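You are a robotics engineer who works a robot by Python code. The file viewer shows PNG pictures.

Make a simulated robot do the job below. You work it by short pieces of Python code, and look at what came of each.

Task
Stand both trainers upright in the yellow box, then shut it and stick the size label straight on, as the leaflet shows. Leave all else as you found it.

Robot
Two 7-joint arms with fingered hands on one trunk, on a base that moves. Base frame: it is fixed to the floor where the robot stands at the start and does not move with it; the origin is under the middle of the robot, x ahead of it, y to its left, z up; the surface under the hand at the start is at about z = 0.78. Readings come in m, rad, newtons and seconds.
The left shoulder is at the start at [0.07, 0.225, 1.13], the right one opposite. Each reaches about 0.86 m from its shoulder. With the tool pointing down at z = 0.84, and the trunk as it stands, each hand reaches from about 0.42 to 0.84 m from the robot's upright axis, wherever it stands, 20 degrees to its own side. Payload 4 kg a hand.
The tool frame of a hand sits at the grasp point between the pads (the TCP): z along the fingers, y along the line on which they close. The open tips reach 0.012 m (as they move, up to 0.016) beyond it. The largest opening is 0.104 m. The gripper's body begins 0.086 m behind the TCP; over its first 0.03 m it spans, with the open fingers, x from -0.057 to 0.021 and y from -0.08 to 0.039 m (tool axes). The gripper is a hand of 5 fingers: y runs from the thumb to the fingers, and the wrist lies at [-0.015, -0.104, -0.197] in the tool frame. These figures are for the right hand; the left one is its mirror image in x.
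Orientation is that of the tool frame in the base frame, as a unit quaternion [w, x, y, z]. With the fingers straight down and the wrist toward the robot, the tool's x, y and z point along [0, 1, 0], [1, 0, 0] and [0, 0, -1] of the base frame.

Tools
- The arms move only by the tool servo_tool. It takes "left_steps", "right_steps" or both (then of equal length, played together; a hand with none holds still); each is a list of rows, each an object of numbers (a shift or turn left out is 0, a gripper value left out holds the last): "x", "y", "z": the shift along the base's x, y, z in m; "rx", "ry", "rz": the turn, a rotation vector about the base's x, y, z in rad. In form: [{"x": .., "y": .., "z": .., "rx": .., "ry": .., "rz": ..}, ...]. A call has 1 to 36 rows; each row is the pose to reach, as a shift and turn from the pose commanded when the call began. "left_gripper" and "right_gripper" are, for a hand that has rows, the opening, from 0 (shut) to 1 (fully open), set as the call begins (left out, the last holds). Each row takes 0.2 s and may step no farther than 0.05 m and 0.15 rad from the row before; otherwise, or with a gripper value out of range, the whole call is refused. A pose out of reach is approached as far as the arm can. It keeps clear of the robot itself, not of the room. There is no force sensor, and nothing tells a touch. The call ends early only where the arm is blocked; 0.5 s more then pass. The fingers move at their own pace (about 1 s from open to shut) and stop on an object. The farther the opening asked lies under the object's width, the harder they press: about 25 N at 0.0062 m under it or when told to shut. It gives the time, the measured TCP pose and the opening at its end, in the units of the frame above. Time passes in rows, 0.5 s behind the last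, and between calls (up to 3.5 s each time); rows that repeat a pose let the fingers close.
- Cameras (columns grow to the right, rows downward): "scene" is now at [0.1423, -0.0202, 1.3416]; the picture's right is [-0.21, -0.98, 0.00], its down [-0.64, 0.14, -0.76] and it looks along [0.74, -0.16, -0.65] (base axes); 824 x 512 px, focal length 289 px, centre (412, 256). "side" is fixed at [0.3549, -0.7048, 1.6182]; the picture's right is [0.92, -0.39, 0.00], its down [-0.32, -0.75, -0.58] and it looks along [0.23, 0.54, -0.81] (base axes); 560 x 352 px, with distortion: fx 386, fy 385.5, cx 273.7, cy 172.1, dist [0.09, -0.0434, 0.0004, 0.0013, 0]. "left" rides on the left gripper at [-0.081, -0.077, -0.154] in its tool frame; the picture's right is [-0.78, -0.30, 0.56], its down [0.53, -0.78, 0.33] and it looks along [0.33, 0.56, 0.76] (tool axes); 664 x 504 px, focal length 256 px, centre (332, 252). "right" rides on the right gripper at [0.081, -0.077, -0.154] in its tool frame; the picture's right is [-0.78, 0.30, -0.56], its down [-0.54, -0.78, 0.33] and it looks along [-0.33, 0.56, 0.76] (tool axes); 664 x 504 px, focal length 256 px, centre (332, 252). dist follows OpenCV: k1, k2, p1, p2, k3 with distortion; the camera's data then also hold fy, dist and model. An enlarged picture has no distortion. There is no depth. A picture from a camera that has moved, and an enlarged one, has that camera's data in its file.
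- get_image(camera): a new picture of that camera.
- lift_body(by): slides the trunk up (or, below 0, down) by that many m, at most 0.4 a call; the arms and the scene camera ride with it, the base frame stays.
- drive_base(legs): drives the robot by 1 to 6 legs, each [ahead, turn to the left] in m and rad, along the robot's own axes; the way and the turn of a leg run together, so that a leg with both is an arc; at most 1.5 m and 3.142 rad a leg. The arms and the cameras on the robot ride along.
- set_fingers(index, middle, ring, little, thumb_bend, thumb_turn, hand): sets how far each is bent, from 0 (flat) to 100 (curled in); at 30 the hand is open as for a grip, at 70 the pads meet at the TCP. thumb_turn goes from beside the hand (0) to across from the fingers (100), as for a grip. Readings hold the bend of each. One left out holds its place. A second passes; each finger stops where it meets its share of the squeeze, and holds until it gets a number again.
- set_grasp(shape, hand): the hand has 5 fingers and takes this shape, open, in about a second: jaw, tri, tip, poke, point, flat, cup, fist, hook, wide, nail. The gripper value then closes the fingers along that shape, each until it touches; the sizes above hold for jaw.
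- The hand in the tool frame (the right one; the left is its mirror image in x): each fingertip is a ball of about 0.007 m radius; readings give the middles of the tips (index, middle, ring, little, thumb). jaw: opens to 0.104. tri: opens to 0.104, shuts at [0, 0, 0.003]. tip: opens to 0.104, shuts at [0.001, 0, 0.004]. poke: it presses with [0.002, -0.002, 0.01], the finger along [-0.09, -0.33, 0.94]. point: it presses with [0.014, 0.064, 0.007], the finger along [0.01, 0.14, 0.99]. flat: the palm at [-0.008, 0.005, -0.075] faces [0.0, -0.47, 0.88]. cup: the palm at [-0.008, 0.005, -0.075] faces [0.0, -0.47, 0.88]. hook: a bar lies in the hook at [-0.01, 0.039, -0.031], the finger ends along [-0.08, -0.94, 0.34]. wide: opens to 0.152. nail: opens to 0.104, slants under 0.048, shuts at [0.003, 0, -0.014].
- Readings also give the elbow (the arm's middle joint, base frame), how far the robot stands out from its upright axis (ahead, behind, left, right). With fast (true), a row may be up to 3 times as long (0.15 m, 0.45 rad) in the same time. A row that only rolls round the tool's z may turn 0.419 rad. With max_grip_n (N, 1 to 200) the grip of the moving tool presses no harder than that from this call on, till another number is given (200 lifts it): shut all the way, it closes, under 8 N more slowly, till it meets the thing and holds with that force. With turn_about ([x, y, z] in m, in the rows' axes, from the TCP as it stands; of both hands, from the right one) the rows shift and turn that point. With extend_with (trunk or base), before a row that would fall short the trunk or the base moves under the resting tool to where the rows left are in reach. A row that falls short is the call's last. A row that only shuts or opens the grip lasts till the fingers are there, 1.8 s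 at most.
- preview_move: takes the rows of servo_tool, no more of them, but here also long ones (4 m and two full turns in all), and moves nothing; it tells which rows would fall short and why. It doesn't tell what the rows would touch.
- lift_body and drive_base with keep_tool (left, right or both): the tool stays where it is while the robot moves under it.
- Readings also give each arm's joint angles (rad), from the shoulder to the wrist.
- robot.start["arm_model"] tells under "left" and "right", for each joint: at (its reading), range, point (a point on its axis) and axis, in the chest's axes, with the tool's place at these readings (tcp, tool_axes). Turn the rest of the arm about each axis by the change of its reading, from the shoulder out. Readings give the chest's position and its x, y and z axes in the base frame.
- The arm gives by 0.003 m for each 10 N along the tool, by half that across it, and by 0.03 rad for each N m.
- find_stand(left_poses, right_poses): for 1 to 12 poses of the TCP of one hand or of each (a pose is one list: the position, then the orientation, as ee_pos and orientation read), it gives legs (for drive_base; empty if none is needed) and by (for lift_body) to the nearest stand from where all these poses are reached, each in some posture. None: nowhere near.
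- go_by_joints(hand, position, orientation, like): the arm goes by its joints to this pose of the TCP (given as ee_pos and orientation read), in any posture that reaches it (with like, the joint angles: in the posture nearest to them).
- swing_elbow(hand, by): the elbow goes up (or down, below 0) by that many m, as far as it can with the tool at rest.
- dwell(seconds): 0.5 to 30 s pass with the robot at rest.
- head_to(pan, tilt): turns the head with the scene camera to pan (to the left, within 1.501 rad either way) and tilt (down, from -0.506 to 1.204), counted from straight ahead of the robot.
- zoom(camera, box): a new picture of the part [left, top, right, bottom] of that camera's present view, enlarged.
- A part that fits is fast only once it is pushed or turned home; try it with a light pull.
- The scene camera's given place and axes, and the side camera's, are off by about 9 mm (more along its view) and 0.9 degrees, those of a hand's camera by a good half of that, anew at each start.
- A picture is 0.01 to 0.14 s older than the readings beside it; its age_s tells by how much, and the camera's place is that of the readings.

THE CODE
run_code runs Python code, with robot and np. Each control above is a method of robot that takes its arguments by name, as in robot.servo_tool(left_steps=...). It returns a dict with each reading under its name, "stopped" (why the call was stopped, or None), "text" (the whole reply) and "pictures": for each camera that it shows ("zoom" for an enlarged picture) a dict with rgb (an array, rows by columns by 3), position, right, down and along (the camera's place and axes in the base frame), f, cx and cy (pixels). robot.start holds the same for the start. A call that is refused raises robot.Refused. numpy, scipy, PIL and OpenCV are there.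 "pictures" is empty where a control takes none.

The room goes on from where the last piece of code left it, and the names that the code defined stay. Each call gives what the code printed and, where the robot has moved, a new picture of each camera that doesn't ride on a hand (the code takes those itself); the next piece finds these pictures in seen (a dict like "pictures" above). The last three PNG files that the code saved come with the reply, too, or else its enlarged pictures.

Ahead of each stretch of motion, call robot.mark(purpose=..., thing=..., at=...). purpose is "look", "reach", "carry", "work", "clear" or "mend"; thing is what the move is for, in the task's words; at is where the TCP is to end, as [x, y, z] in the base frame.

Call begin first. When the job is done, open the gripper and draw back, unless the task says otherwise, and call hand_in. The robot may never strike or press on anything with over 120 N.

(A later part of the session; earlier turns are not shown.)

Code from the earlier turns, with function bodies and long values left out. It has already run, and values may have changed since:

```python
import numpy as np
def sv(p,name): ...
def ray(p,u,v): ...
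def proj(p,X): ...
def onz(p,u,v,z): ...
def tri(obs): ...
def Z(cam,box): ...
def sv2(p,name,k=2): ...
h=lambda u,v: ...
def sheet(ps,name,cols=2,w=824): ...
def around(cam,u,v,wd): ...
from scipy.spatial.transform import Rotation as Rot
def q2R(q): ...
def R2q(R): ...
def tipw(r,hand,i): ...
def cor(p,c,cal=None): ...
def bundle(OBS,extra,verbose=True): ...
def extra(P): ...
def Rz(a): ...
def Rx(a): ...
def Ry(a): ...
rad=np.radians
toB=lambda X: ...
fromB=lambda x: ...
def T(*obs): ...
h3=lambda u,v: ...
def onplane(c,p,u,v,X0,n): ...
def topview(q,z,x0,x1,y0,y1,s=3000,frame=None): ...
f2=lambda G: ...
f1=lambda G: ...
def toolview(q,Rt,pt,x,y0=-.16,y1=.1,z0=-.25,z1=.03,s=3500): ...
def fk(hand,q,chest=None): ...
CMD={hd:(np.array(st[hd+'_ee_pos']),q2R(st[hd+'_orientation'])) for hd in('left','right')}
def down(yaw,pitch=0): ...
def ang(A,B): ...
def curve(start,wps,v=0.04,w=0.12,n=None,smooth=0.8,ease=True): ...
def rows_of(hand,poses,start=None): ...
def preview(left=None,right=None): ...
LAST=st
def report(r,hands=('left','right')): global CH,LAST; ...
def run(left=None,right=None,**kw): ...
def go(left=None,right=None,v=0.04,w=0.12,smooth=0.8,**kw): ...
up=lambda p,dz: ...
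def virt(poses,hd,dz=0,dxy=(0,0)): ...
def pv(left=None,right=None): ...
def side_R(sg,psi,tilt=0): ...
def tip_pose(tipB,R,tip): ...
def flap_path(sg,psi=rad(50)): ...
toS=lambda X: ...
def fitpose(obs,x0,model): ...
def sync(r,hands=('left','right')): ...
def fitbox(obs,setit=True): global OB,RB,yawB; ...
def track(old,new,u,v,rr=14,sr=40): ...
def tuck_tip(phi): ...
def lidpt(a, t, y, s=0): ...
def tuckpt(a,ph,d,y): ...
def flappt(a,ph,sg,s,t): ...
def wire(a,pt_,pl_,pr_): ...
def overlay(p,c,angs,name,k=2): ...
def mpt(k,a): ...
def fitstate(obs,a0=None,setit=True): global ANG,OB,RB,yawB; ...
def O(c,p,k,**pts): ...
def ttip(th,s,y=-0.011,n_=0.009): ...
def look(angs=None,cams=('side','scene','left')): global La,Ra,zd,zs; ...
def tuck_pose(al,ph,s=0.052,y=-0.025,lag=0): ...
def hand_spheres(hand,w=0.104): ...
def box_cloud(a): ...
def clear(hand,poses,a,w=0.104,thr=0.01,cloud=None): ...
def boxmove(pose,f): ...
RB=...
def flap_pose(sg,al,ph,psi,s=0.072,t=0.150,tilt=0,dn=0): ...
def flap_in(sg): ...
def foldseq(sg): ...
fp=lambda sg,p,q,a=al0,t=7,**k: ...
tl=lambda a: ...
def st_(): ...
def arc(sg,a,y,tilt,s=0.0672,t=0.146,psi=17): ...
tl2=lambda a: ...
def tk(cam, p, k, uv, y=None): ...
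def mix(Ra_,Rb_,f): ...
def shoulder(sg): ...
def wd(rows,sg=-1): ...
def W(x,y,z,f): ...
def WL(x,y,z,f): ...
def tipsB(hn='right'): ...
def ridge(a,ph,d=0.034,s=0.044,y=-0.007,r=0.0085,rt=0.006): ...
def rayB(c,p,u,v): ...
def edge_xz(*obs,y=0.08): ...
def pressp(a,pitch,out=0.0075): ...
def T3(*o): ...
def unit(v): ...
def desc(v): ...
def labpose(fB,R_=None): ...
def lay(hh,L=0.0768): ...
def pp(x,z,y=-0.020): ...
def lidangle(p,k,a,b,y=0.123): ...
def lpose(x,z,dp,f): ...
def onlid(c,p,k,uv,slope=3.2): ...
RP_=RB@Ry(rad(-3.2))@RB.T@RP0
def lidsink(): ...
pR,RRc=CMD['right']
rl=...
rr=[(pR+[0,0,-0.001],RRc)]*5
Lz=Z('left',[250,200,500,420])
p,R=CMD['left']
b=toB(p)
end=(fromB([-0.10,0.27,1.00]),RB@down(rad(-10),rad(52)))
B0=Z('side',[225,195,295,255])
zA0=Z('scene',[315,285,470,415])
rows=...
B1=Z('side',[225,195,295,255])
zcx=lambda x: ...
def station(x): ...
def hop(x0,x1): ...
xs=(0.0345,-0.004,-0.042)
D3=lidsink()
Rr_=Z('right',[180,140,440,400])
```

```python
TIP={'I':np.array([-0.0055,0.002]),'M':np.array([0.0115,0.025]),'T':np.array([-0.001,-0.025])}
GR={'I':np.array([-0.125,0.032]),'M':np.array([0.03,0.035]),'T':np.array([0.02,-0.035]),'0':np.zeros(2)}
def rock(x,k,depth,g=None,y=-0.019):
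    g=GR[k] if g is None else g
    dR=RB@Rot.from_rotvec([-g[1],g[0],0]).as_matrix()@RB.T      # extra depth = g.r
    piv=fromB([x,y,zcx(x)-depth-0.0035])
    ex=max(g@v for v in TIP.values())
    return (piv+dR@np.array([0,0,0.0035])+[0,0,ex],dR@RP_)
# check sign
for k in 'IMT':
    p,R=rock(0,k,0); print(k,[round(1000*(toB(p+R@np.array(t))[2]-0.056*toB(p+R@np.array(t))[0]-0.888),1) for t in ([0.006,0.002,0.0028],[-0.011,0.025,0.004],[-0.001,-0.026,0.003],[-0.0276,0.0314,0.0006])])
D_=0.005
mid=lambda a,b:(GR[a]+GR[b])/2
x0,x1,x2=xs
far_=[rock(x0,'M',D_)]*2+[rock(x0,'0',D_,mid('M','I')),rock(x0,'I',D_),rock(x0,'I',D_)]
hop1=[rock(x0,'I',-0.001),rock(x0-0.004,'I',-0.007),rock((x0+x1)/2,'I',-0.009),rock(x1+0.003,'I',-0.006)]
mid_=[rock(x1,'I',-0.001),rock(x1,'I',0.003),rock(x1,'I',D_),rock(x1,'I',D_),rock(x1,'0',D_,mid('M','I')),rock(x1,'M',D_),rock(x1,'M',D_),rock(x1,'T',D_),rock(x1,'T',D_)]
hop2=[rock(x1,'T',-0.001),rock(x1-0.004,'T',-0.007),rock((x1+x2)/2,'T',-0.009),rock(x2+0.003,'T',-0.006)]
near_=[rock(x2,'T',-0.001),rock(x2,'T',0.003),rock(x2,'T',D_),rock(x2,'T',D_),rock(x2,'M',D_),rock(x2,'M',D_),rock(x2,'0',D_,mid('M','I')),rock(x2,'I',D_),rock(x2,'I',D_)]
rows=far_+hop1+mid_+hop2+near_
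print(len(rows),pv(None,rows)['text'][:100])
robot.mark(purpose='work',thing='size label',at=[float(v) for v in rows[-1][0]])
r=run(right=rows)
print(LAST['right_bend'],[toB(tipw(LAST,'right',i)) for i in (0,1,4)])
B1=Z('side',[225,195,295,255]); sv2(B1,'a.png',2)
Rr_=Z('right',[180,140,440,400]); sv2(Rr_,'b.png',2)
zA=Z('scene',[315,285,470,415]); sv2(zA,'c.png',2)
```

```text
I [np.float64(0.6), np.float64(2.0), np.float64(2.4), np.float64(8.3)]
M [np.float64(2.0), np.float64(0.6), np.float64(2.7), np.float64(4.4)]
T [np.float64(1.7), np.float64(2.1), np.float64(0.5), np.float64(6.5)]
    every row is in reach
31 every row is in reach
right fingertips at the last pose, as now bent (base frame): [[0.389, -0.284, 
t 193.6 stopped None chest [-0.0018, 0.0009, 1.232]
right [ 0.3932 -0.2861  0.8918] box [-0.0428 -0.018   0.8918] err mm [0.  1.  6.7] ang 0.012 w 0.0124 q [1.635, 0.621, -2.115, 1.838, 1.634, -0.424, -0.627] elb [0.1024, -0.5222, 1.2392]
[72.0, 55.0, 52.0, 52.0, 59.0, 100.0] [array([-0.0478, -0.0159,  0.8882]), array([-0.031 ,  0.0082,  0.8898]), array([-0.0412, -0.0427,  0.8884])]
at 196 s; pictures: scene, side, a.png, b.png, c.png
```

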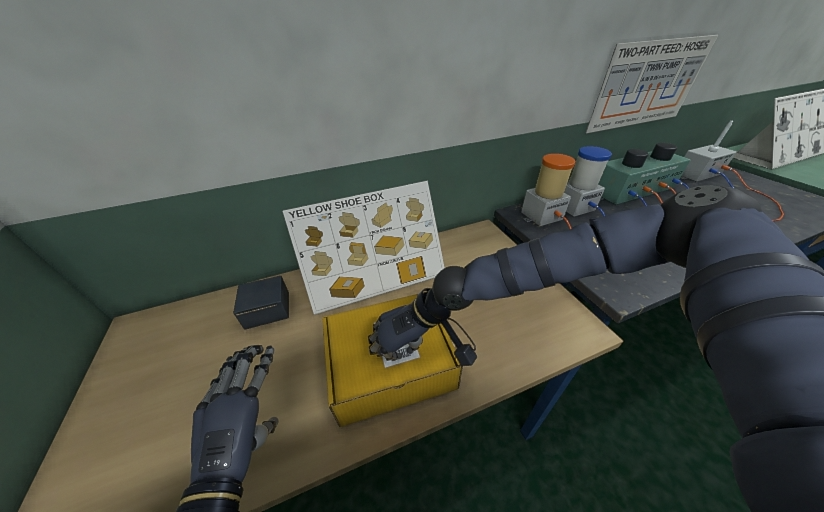

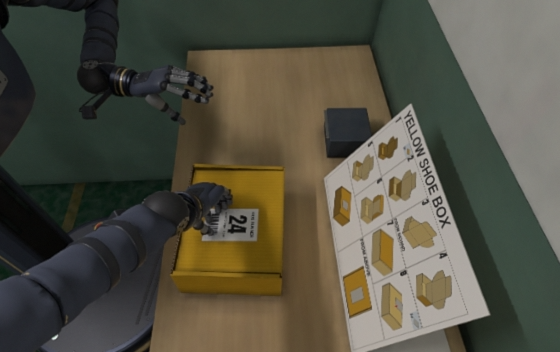

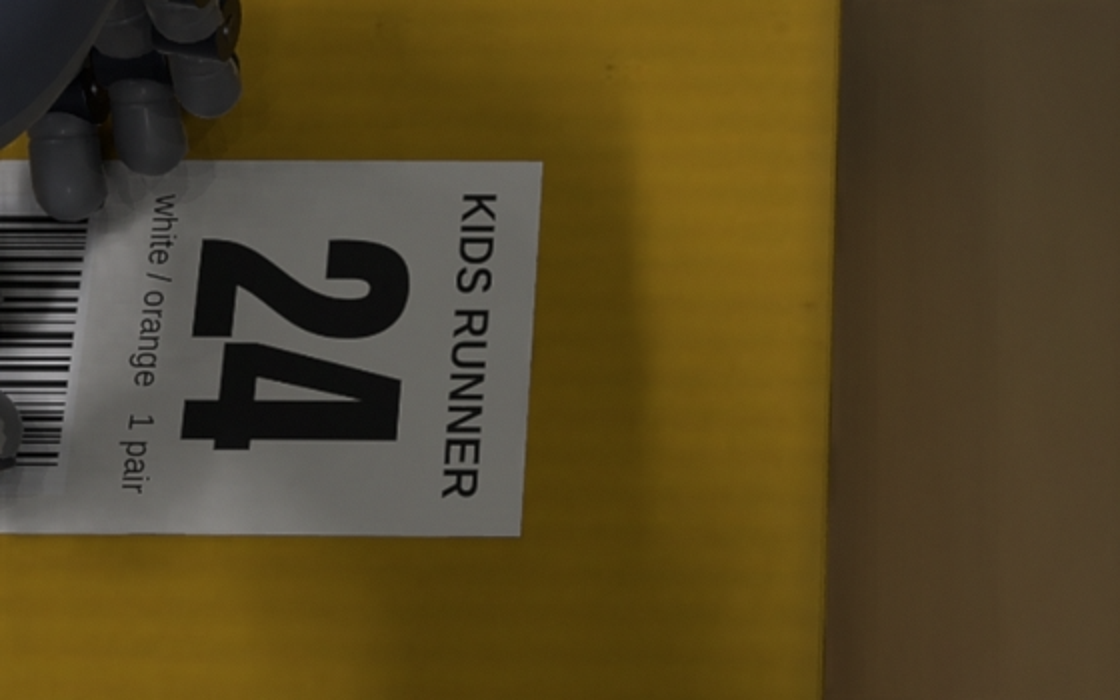

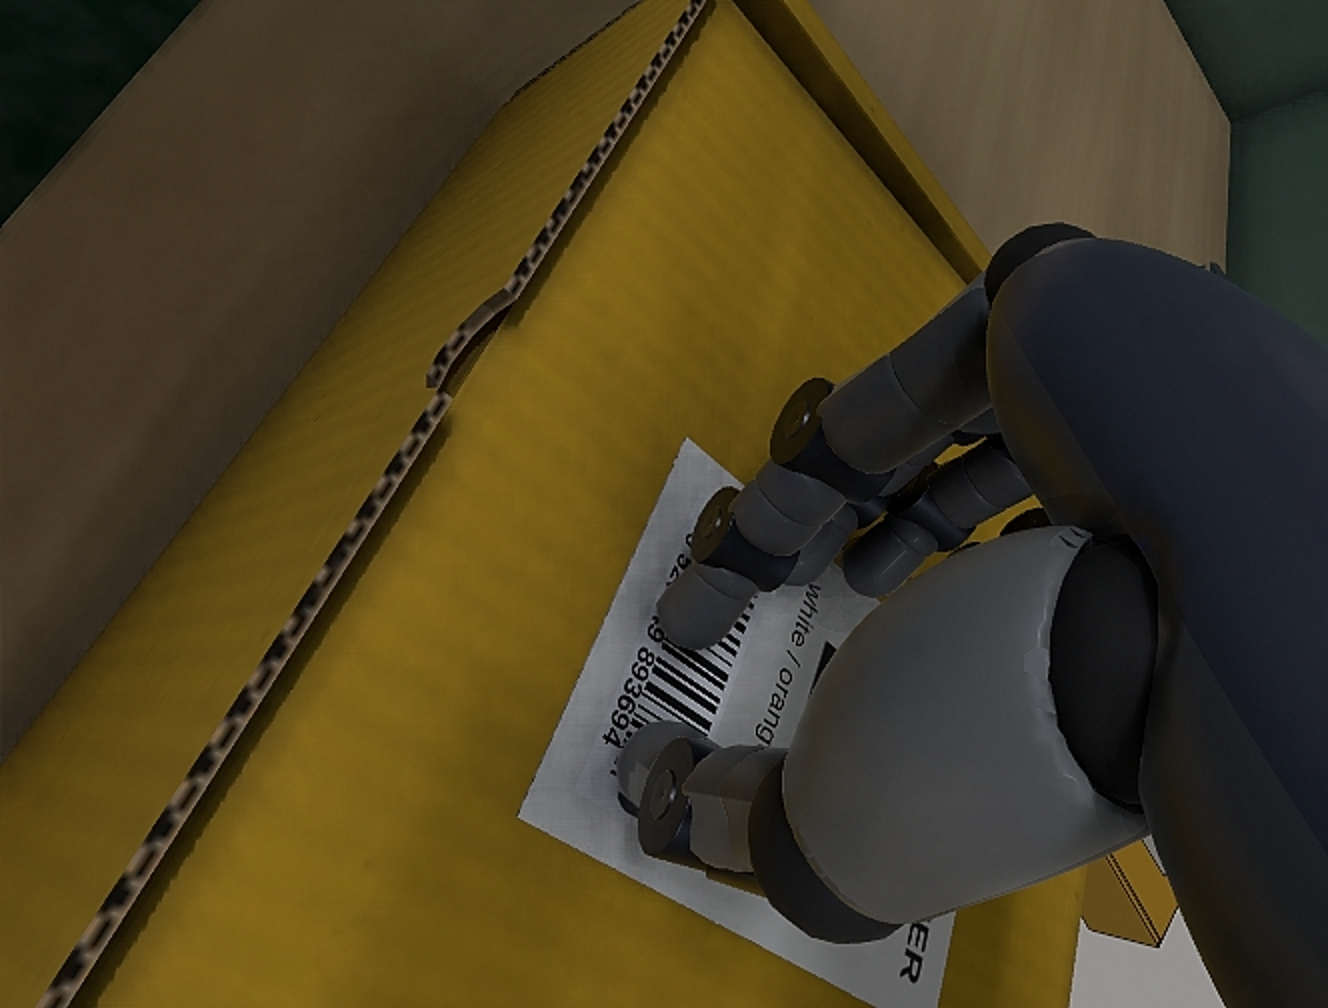

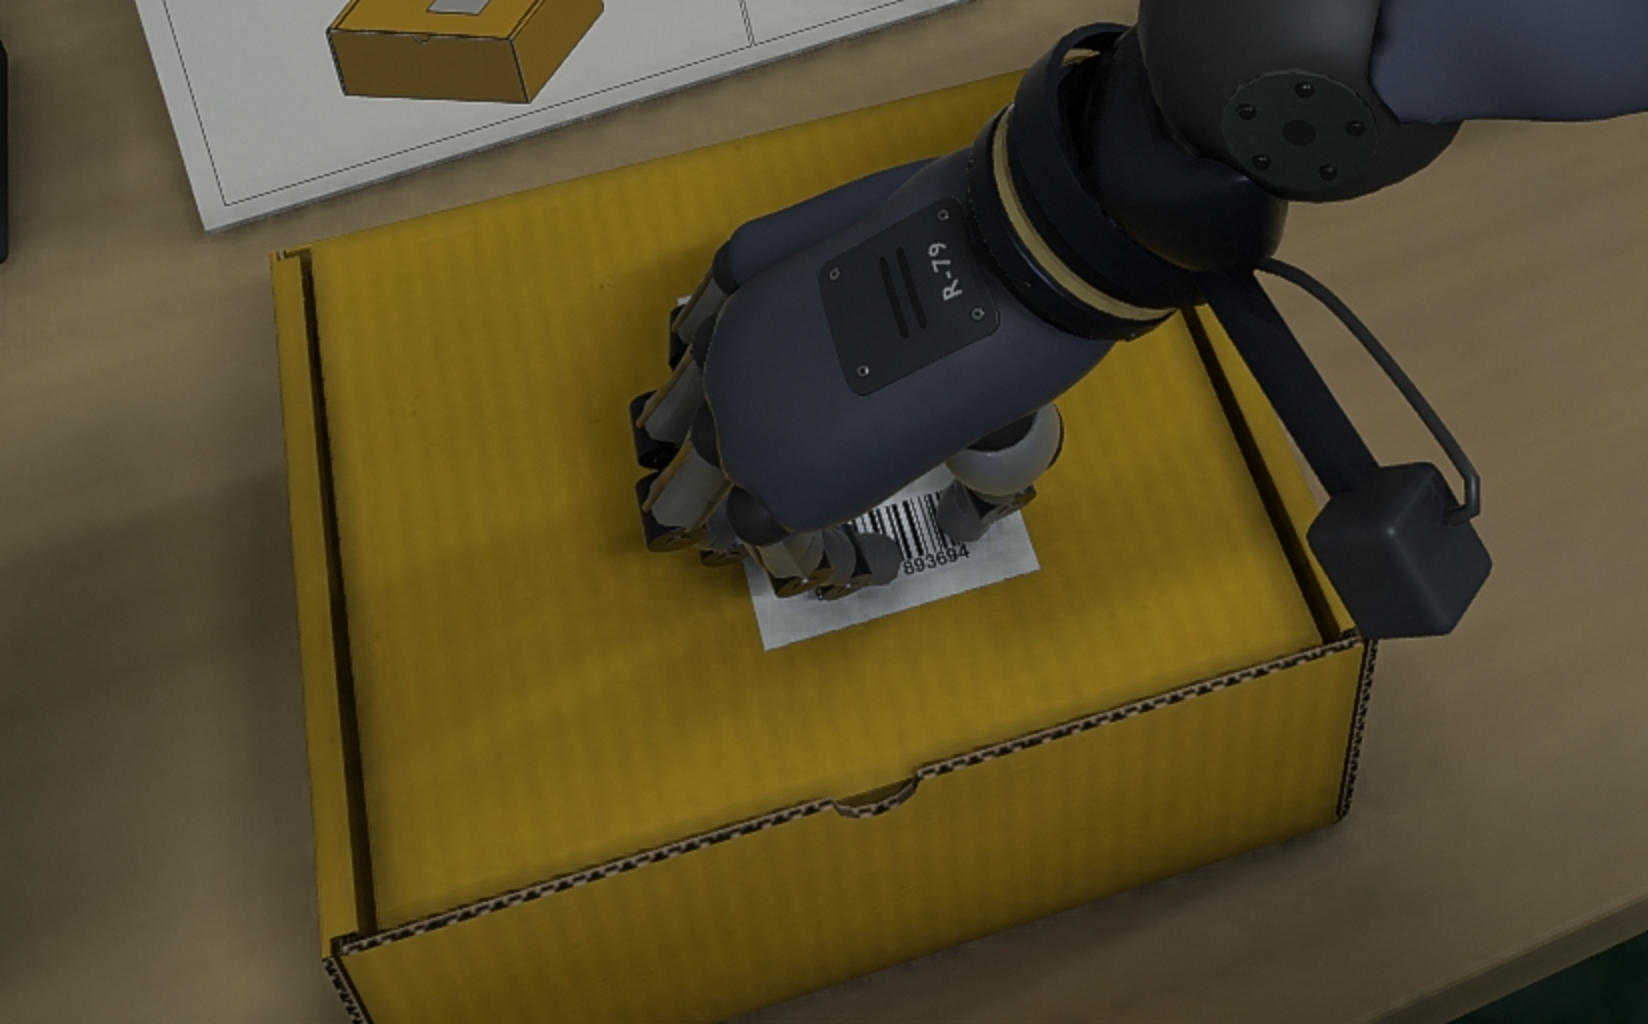

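```python
print({k:(np.round(v[0],4), np.round(toB(v[0]),4)) for k,v in CMD.items()})
print(LAST['text'] if isinstance(LAST,dict) and 'text' in LAST else LAST)
```

```text
{'left': (array([ 0.4375, -0.0611,  0.9916]), array([-0.0989,  0.2044,  0.9916])), 'right': (array([ 0.3932, -0.2871,  0.8851]), array([-0.0424, -0.0189,  0.8851]))}
time: 193.6
left_ee_pos: [0.4369, -0.0623, 0.9918]
left_orientation: [0.384, 0.797, 0.416, 0.21]
left_gripper_width: 0.0979
left_shape: jaw
left_bend: [32.0, 30.0, 30.0, 33.0, 34.0, 97.0]
left_fingertips: [[-0.0057, 0.0552, 0.0037], [0.0108, 0.0594, 0.004], [0.0279, 0.0583, -0.0001], [0.0419, 0.0536, -0.017], [0.0002, -0.0587, 0.0016]]
left_joint angles: [0.065, 0.976, -1.04, 2.508, -1.035, -1.187, 1.494]
left_elbow: [0.32, 0.3797, 1.034]
right_ee_pos: [0.3932, -0.2861, 0.8918]
right_orientation: [0.114, 0.213, 0.969, -0.043]
right_gripper_width: 0.0124
right_shape: fingers
right_bend: [72.0, 55.0, 52.0, 52.0, 59.0, 100.0]
right_fingertips: [[0.0056, 0.0022, 0.0022], [-0.0113, 0.0262, 0.0039], [-0.0276, 0.0314, 0.0006], [-0.0418, 0.033, -0.0117], [-0.0005, -0.0246, 0.0045]]
right_joint angles: [1.635, 0.621, -2.115, 1.838, 1.634, -0.424, -0.627]
right_elbow: [0.1024, -0.5222, 1.2392]
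right joints allow a turn about the tool's z of: [0.0, -2.967]
trunk travel left (down, up): [-0.726, 0.214]
robot x, y, heading: [0.001, 0.0004, -0.516]
stands out: [0.526, 0.27, 0.562, 0.48]
chest position: [-0.0018, 0.0009, 1.232]
chest axes: [[0.8698, -0.4935, 0.0015], [0.4935, 0.8698, -0.0001], [-0.0013, 0.0008, 1.0]]
head pan, tilt: [-0.215, 0.712]
at 196 s; pictures: none, as the robot has not moved
```

```python
p,R=CMD['right']
w1=(p+np.array([0,0,0.025]),R)
w2=(p+np.array([0,0,0.06]),RP_)
w3=(fromB([-0.02,-0.12,0.985]),mix(RP_,RB@down(rad(75),rad(10)),0.6))
w4=(fromB([0.0,-0.22,1.0]),RB@down(rad(75),rad(10)))
rows=curve(CMD['right'],[w1,w2,w3,w4],0.04,0.12)
print(len(rows))
for r in rows: print(np.round(toB(r[0]),3))
_=pv(right=rows)
```

```text
9
[-0.042 -0.019  0.894]
[-0.042 -0.019  0.926]
[-0.039 -0.033  0.95 ]
[-0.032 -0.068  0.964]
[-0.024 -0.103  0.978]
[-0.016 -0.139  0.988]
[-0.009 -0.176  0.993]
[-0.002 -0.211  0.999]
[ 0.   -0.22  1.  ]
    every row is in reach
at 198 s; pictures: scene, side
```

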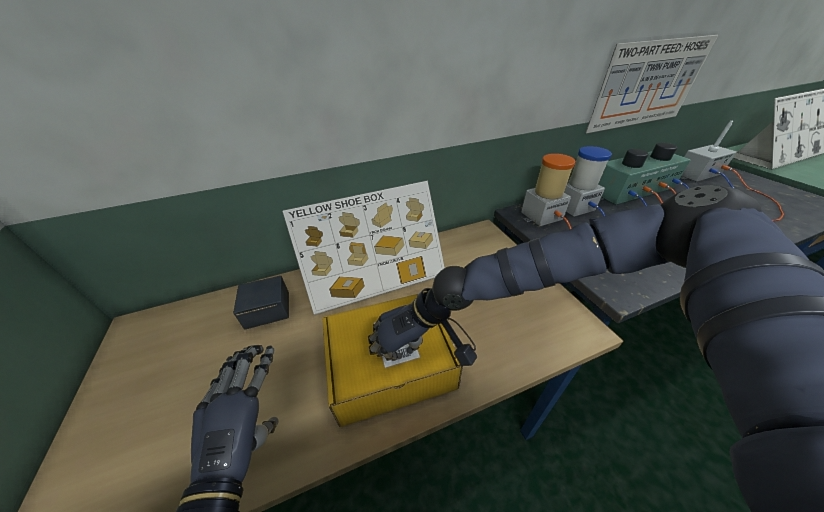

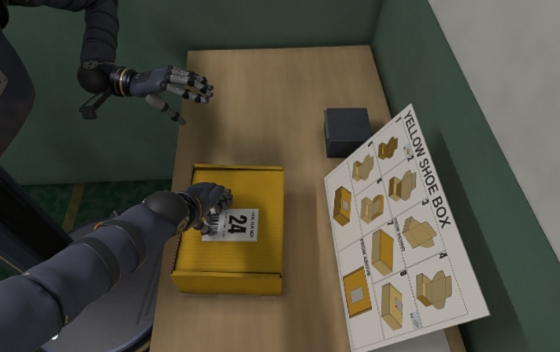

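```python
robot.mark(purpose='clear',thing='size label on the yellow box',at=[float(v) for v in w4[0]])
run(right=rows[:3])
r=run(right=rows[3:],right_gripper=1.0)
A=Z('side',[160,150,310,305]); sv2(A,'a.png',2)
B=Z('scene',[300,280,490,435]); sv2(B,'b.png',1)
print(A['rgb'].shape,B['rgb'].shape)
```

```text
t 199.6 stopped None chest [0.0005, -0.0005, 1.2312]
right [ 0.3893 -0.301   0.9491] box [-0.04   -0.0331  0.9491] err mm [-0.6  0.6 -1.3] ang 0.003 w 0.0124 q [1.676, 0.71, -1.979, 1.805, 2.002, -0.63, -0.857] elb [0.08, -0.5341, 1.2516]
t 201.5 stopped None chest [0.0008, -0.0013, 1.2319]
right [ 0.3462 -0.4894  0.9998] box [ 0.0015 -0.2219  0.9998] err mm [ 0.5 -2.3 -0.2] ang 0.007 w 0.0974 q [1.59, 1.063, -1.768, 1.503, 2.375, -1.002, -1.258] elb [-0.0329, -0.5587, 1.2315]
(350, 560, 3) (512, 824, 3)
at 203 s; pictures: scene, side, a.png, b.png
```

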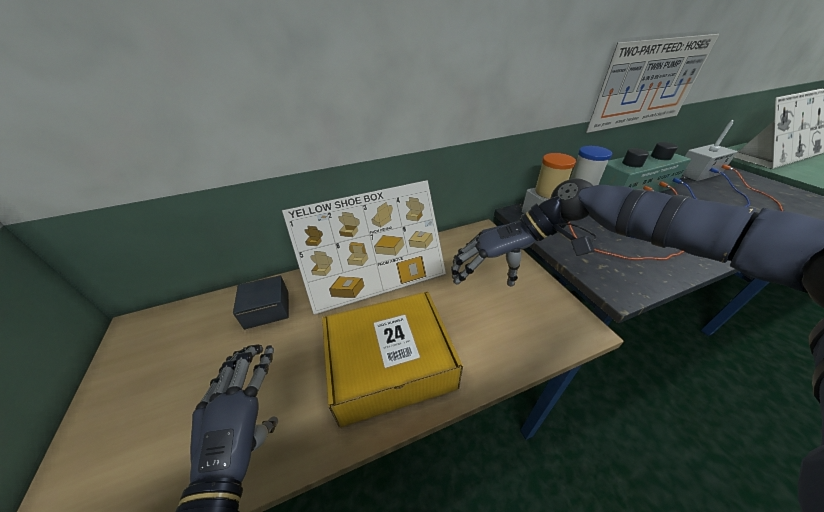

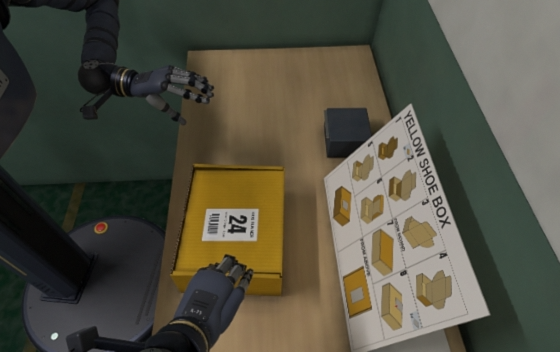

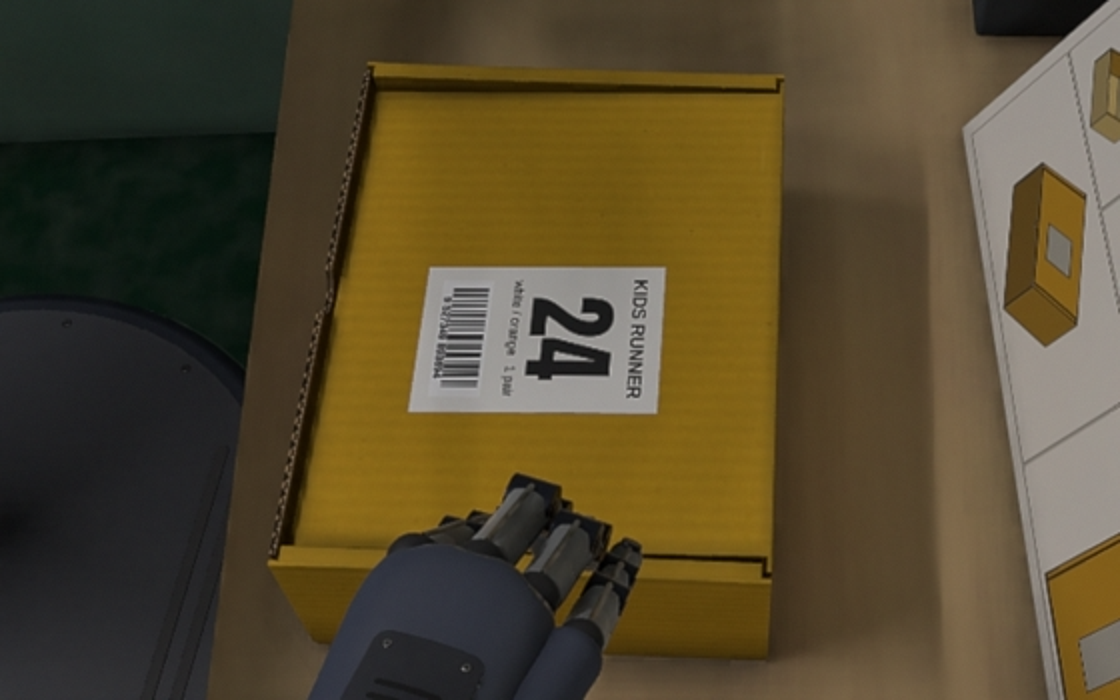

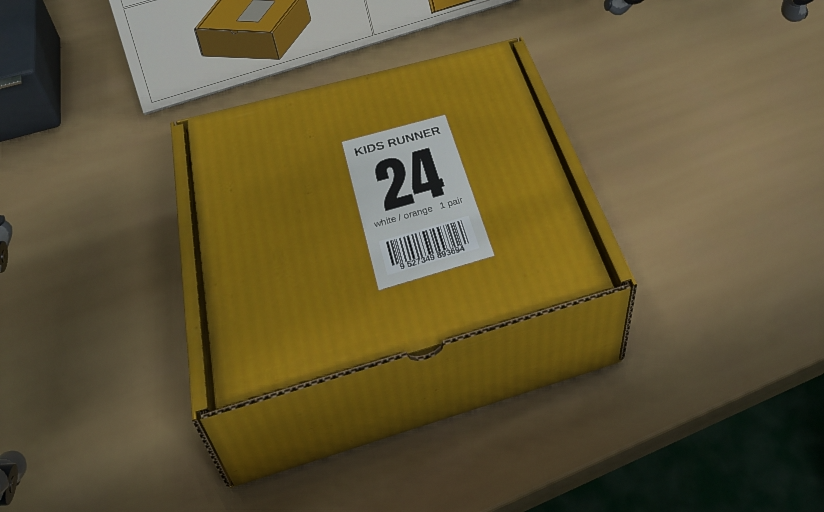

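```python
c=[onlid('scene',B,1,uv) for uv in [(342.5,142),(445,115),(494.5,255.5),(379,290)]]
print(np.round(c,4), np.round(np.mean(c,0),4))
c2=[onlid('side',A,2,uv) for uv in [(666,267),(657,414),(408,412),(429,267)]]
print(np.round(c2,4), np.round(np.mean(c2,0),4))
for cc in (c,c2):
    d=(cc[0]+cc[1])-(cc[2]+cc[3]); print(np.degrees(np.arctan2(d[1],d[0])))
L=Z('scene',[275,175,455,320]); sv2(L,'a.png',2)
L2=Z('scene',[375,245,445,295]); sv2(L2,'b.png',1)
```

```text
[[ 0.0545  0.0183  0.8842]
 [ 0.0555 -0.0573  0.8843]
 [-0.0578 -0.0589  0.8779]
 [-0.0588  0.0172  0.8779]] [-0.0016 -0.0202  0.8811]
[[ 0.0543  0.0203  0.8842]
 [ 0.0552 -0.0566  0.8842]
 [-0.0594 -0.0576  0.8778]
 [-0.0607  0.019   0.8778]] [-0.0027 -0.0187  0.881 ]
0.6925036635931914
0.5752342751783381
at 206 s; pictures: a.png, b.png
```

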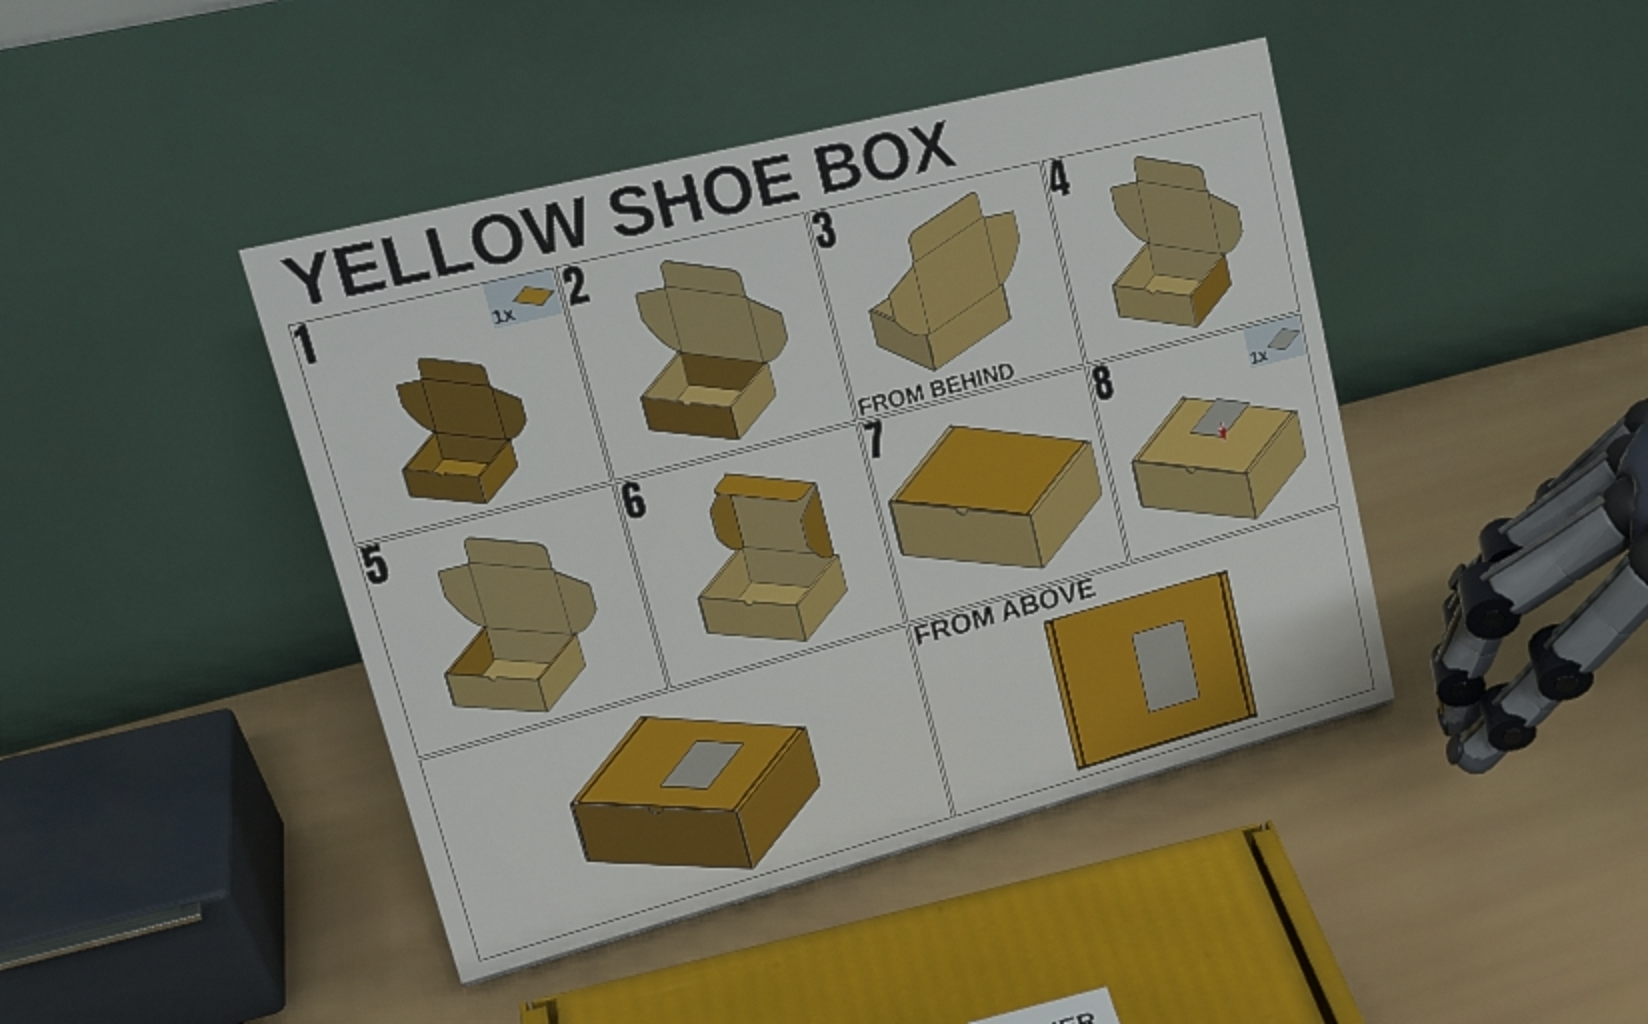

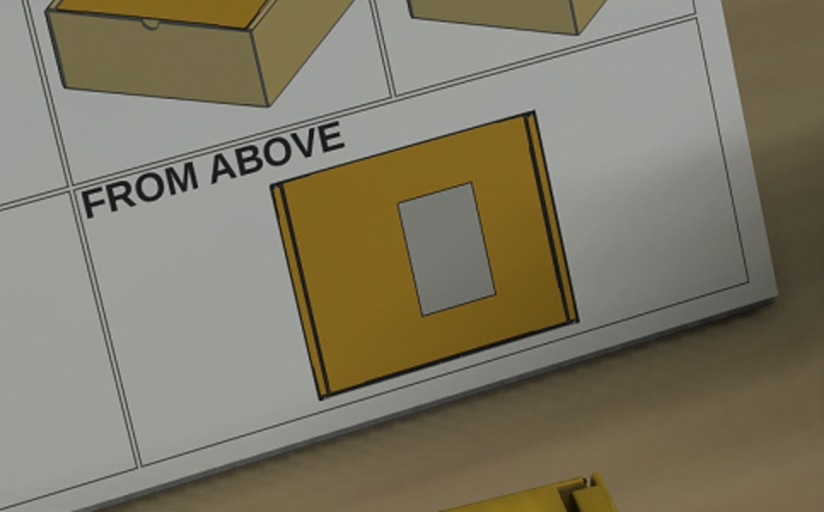

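Request:
hand_in()

```text
Handed in.
```

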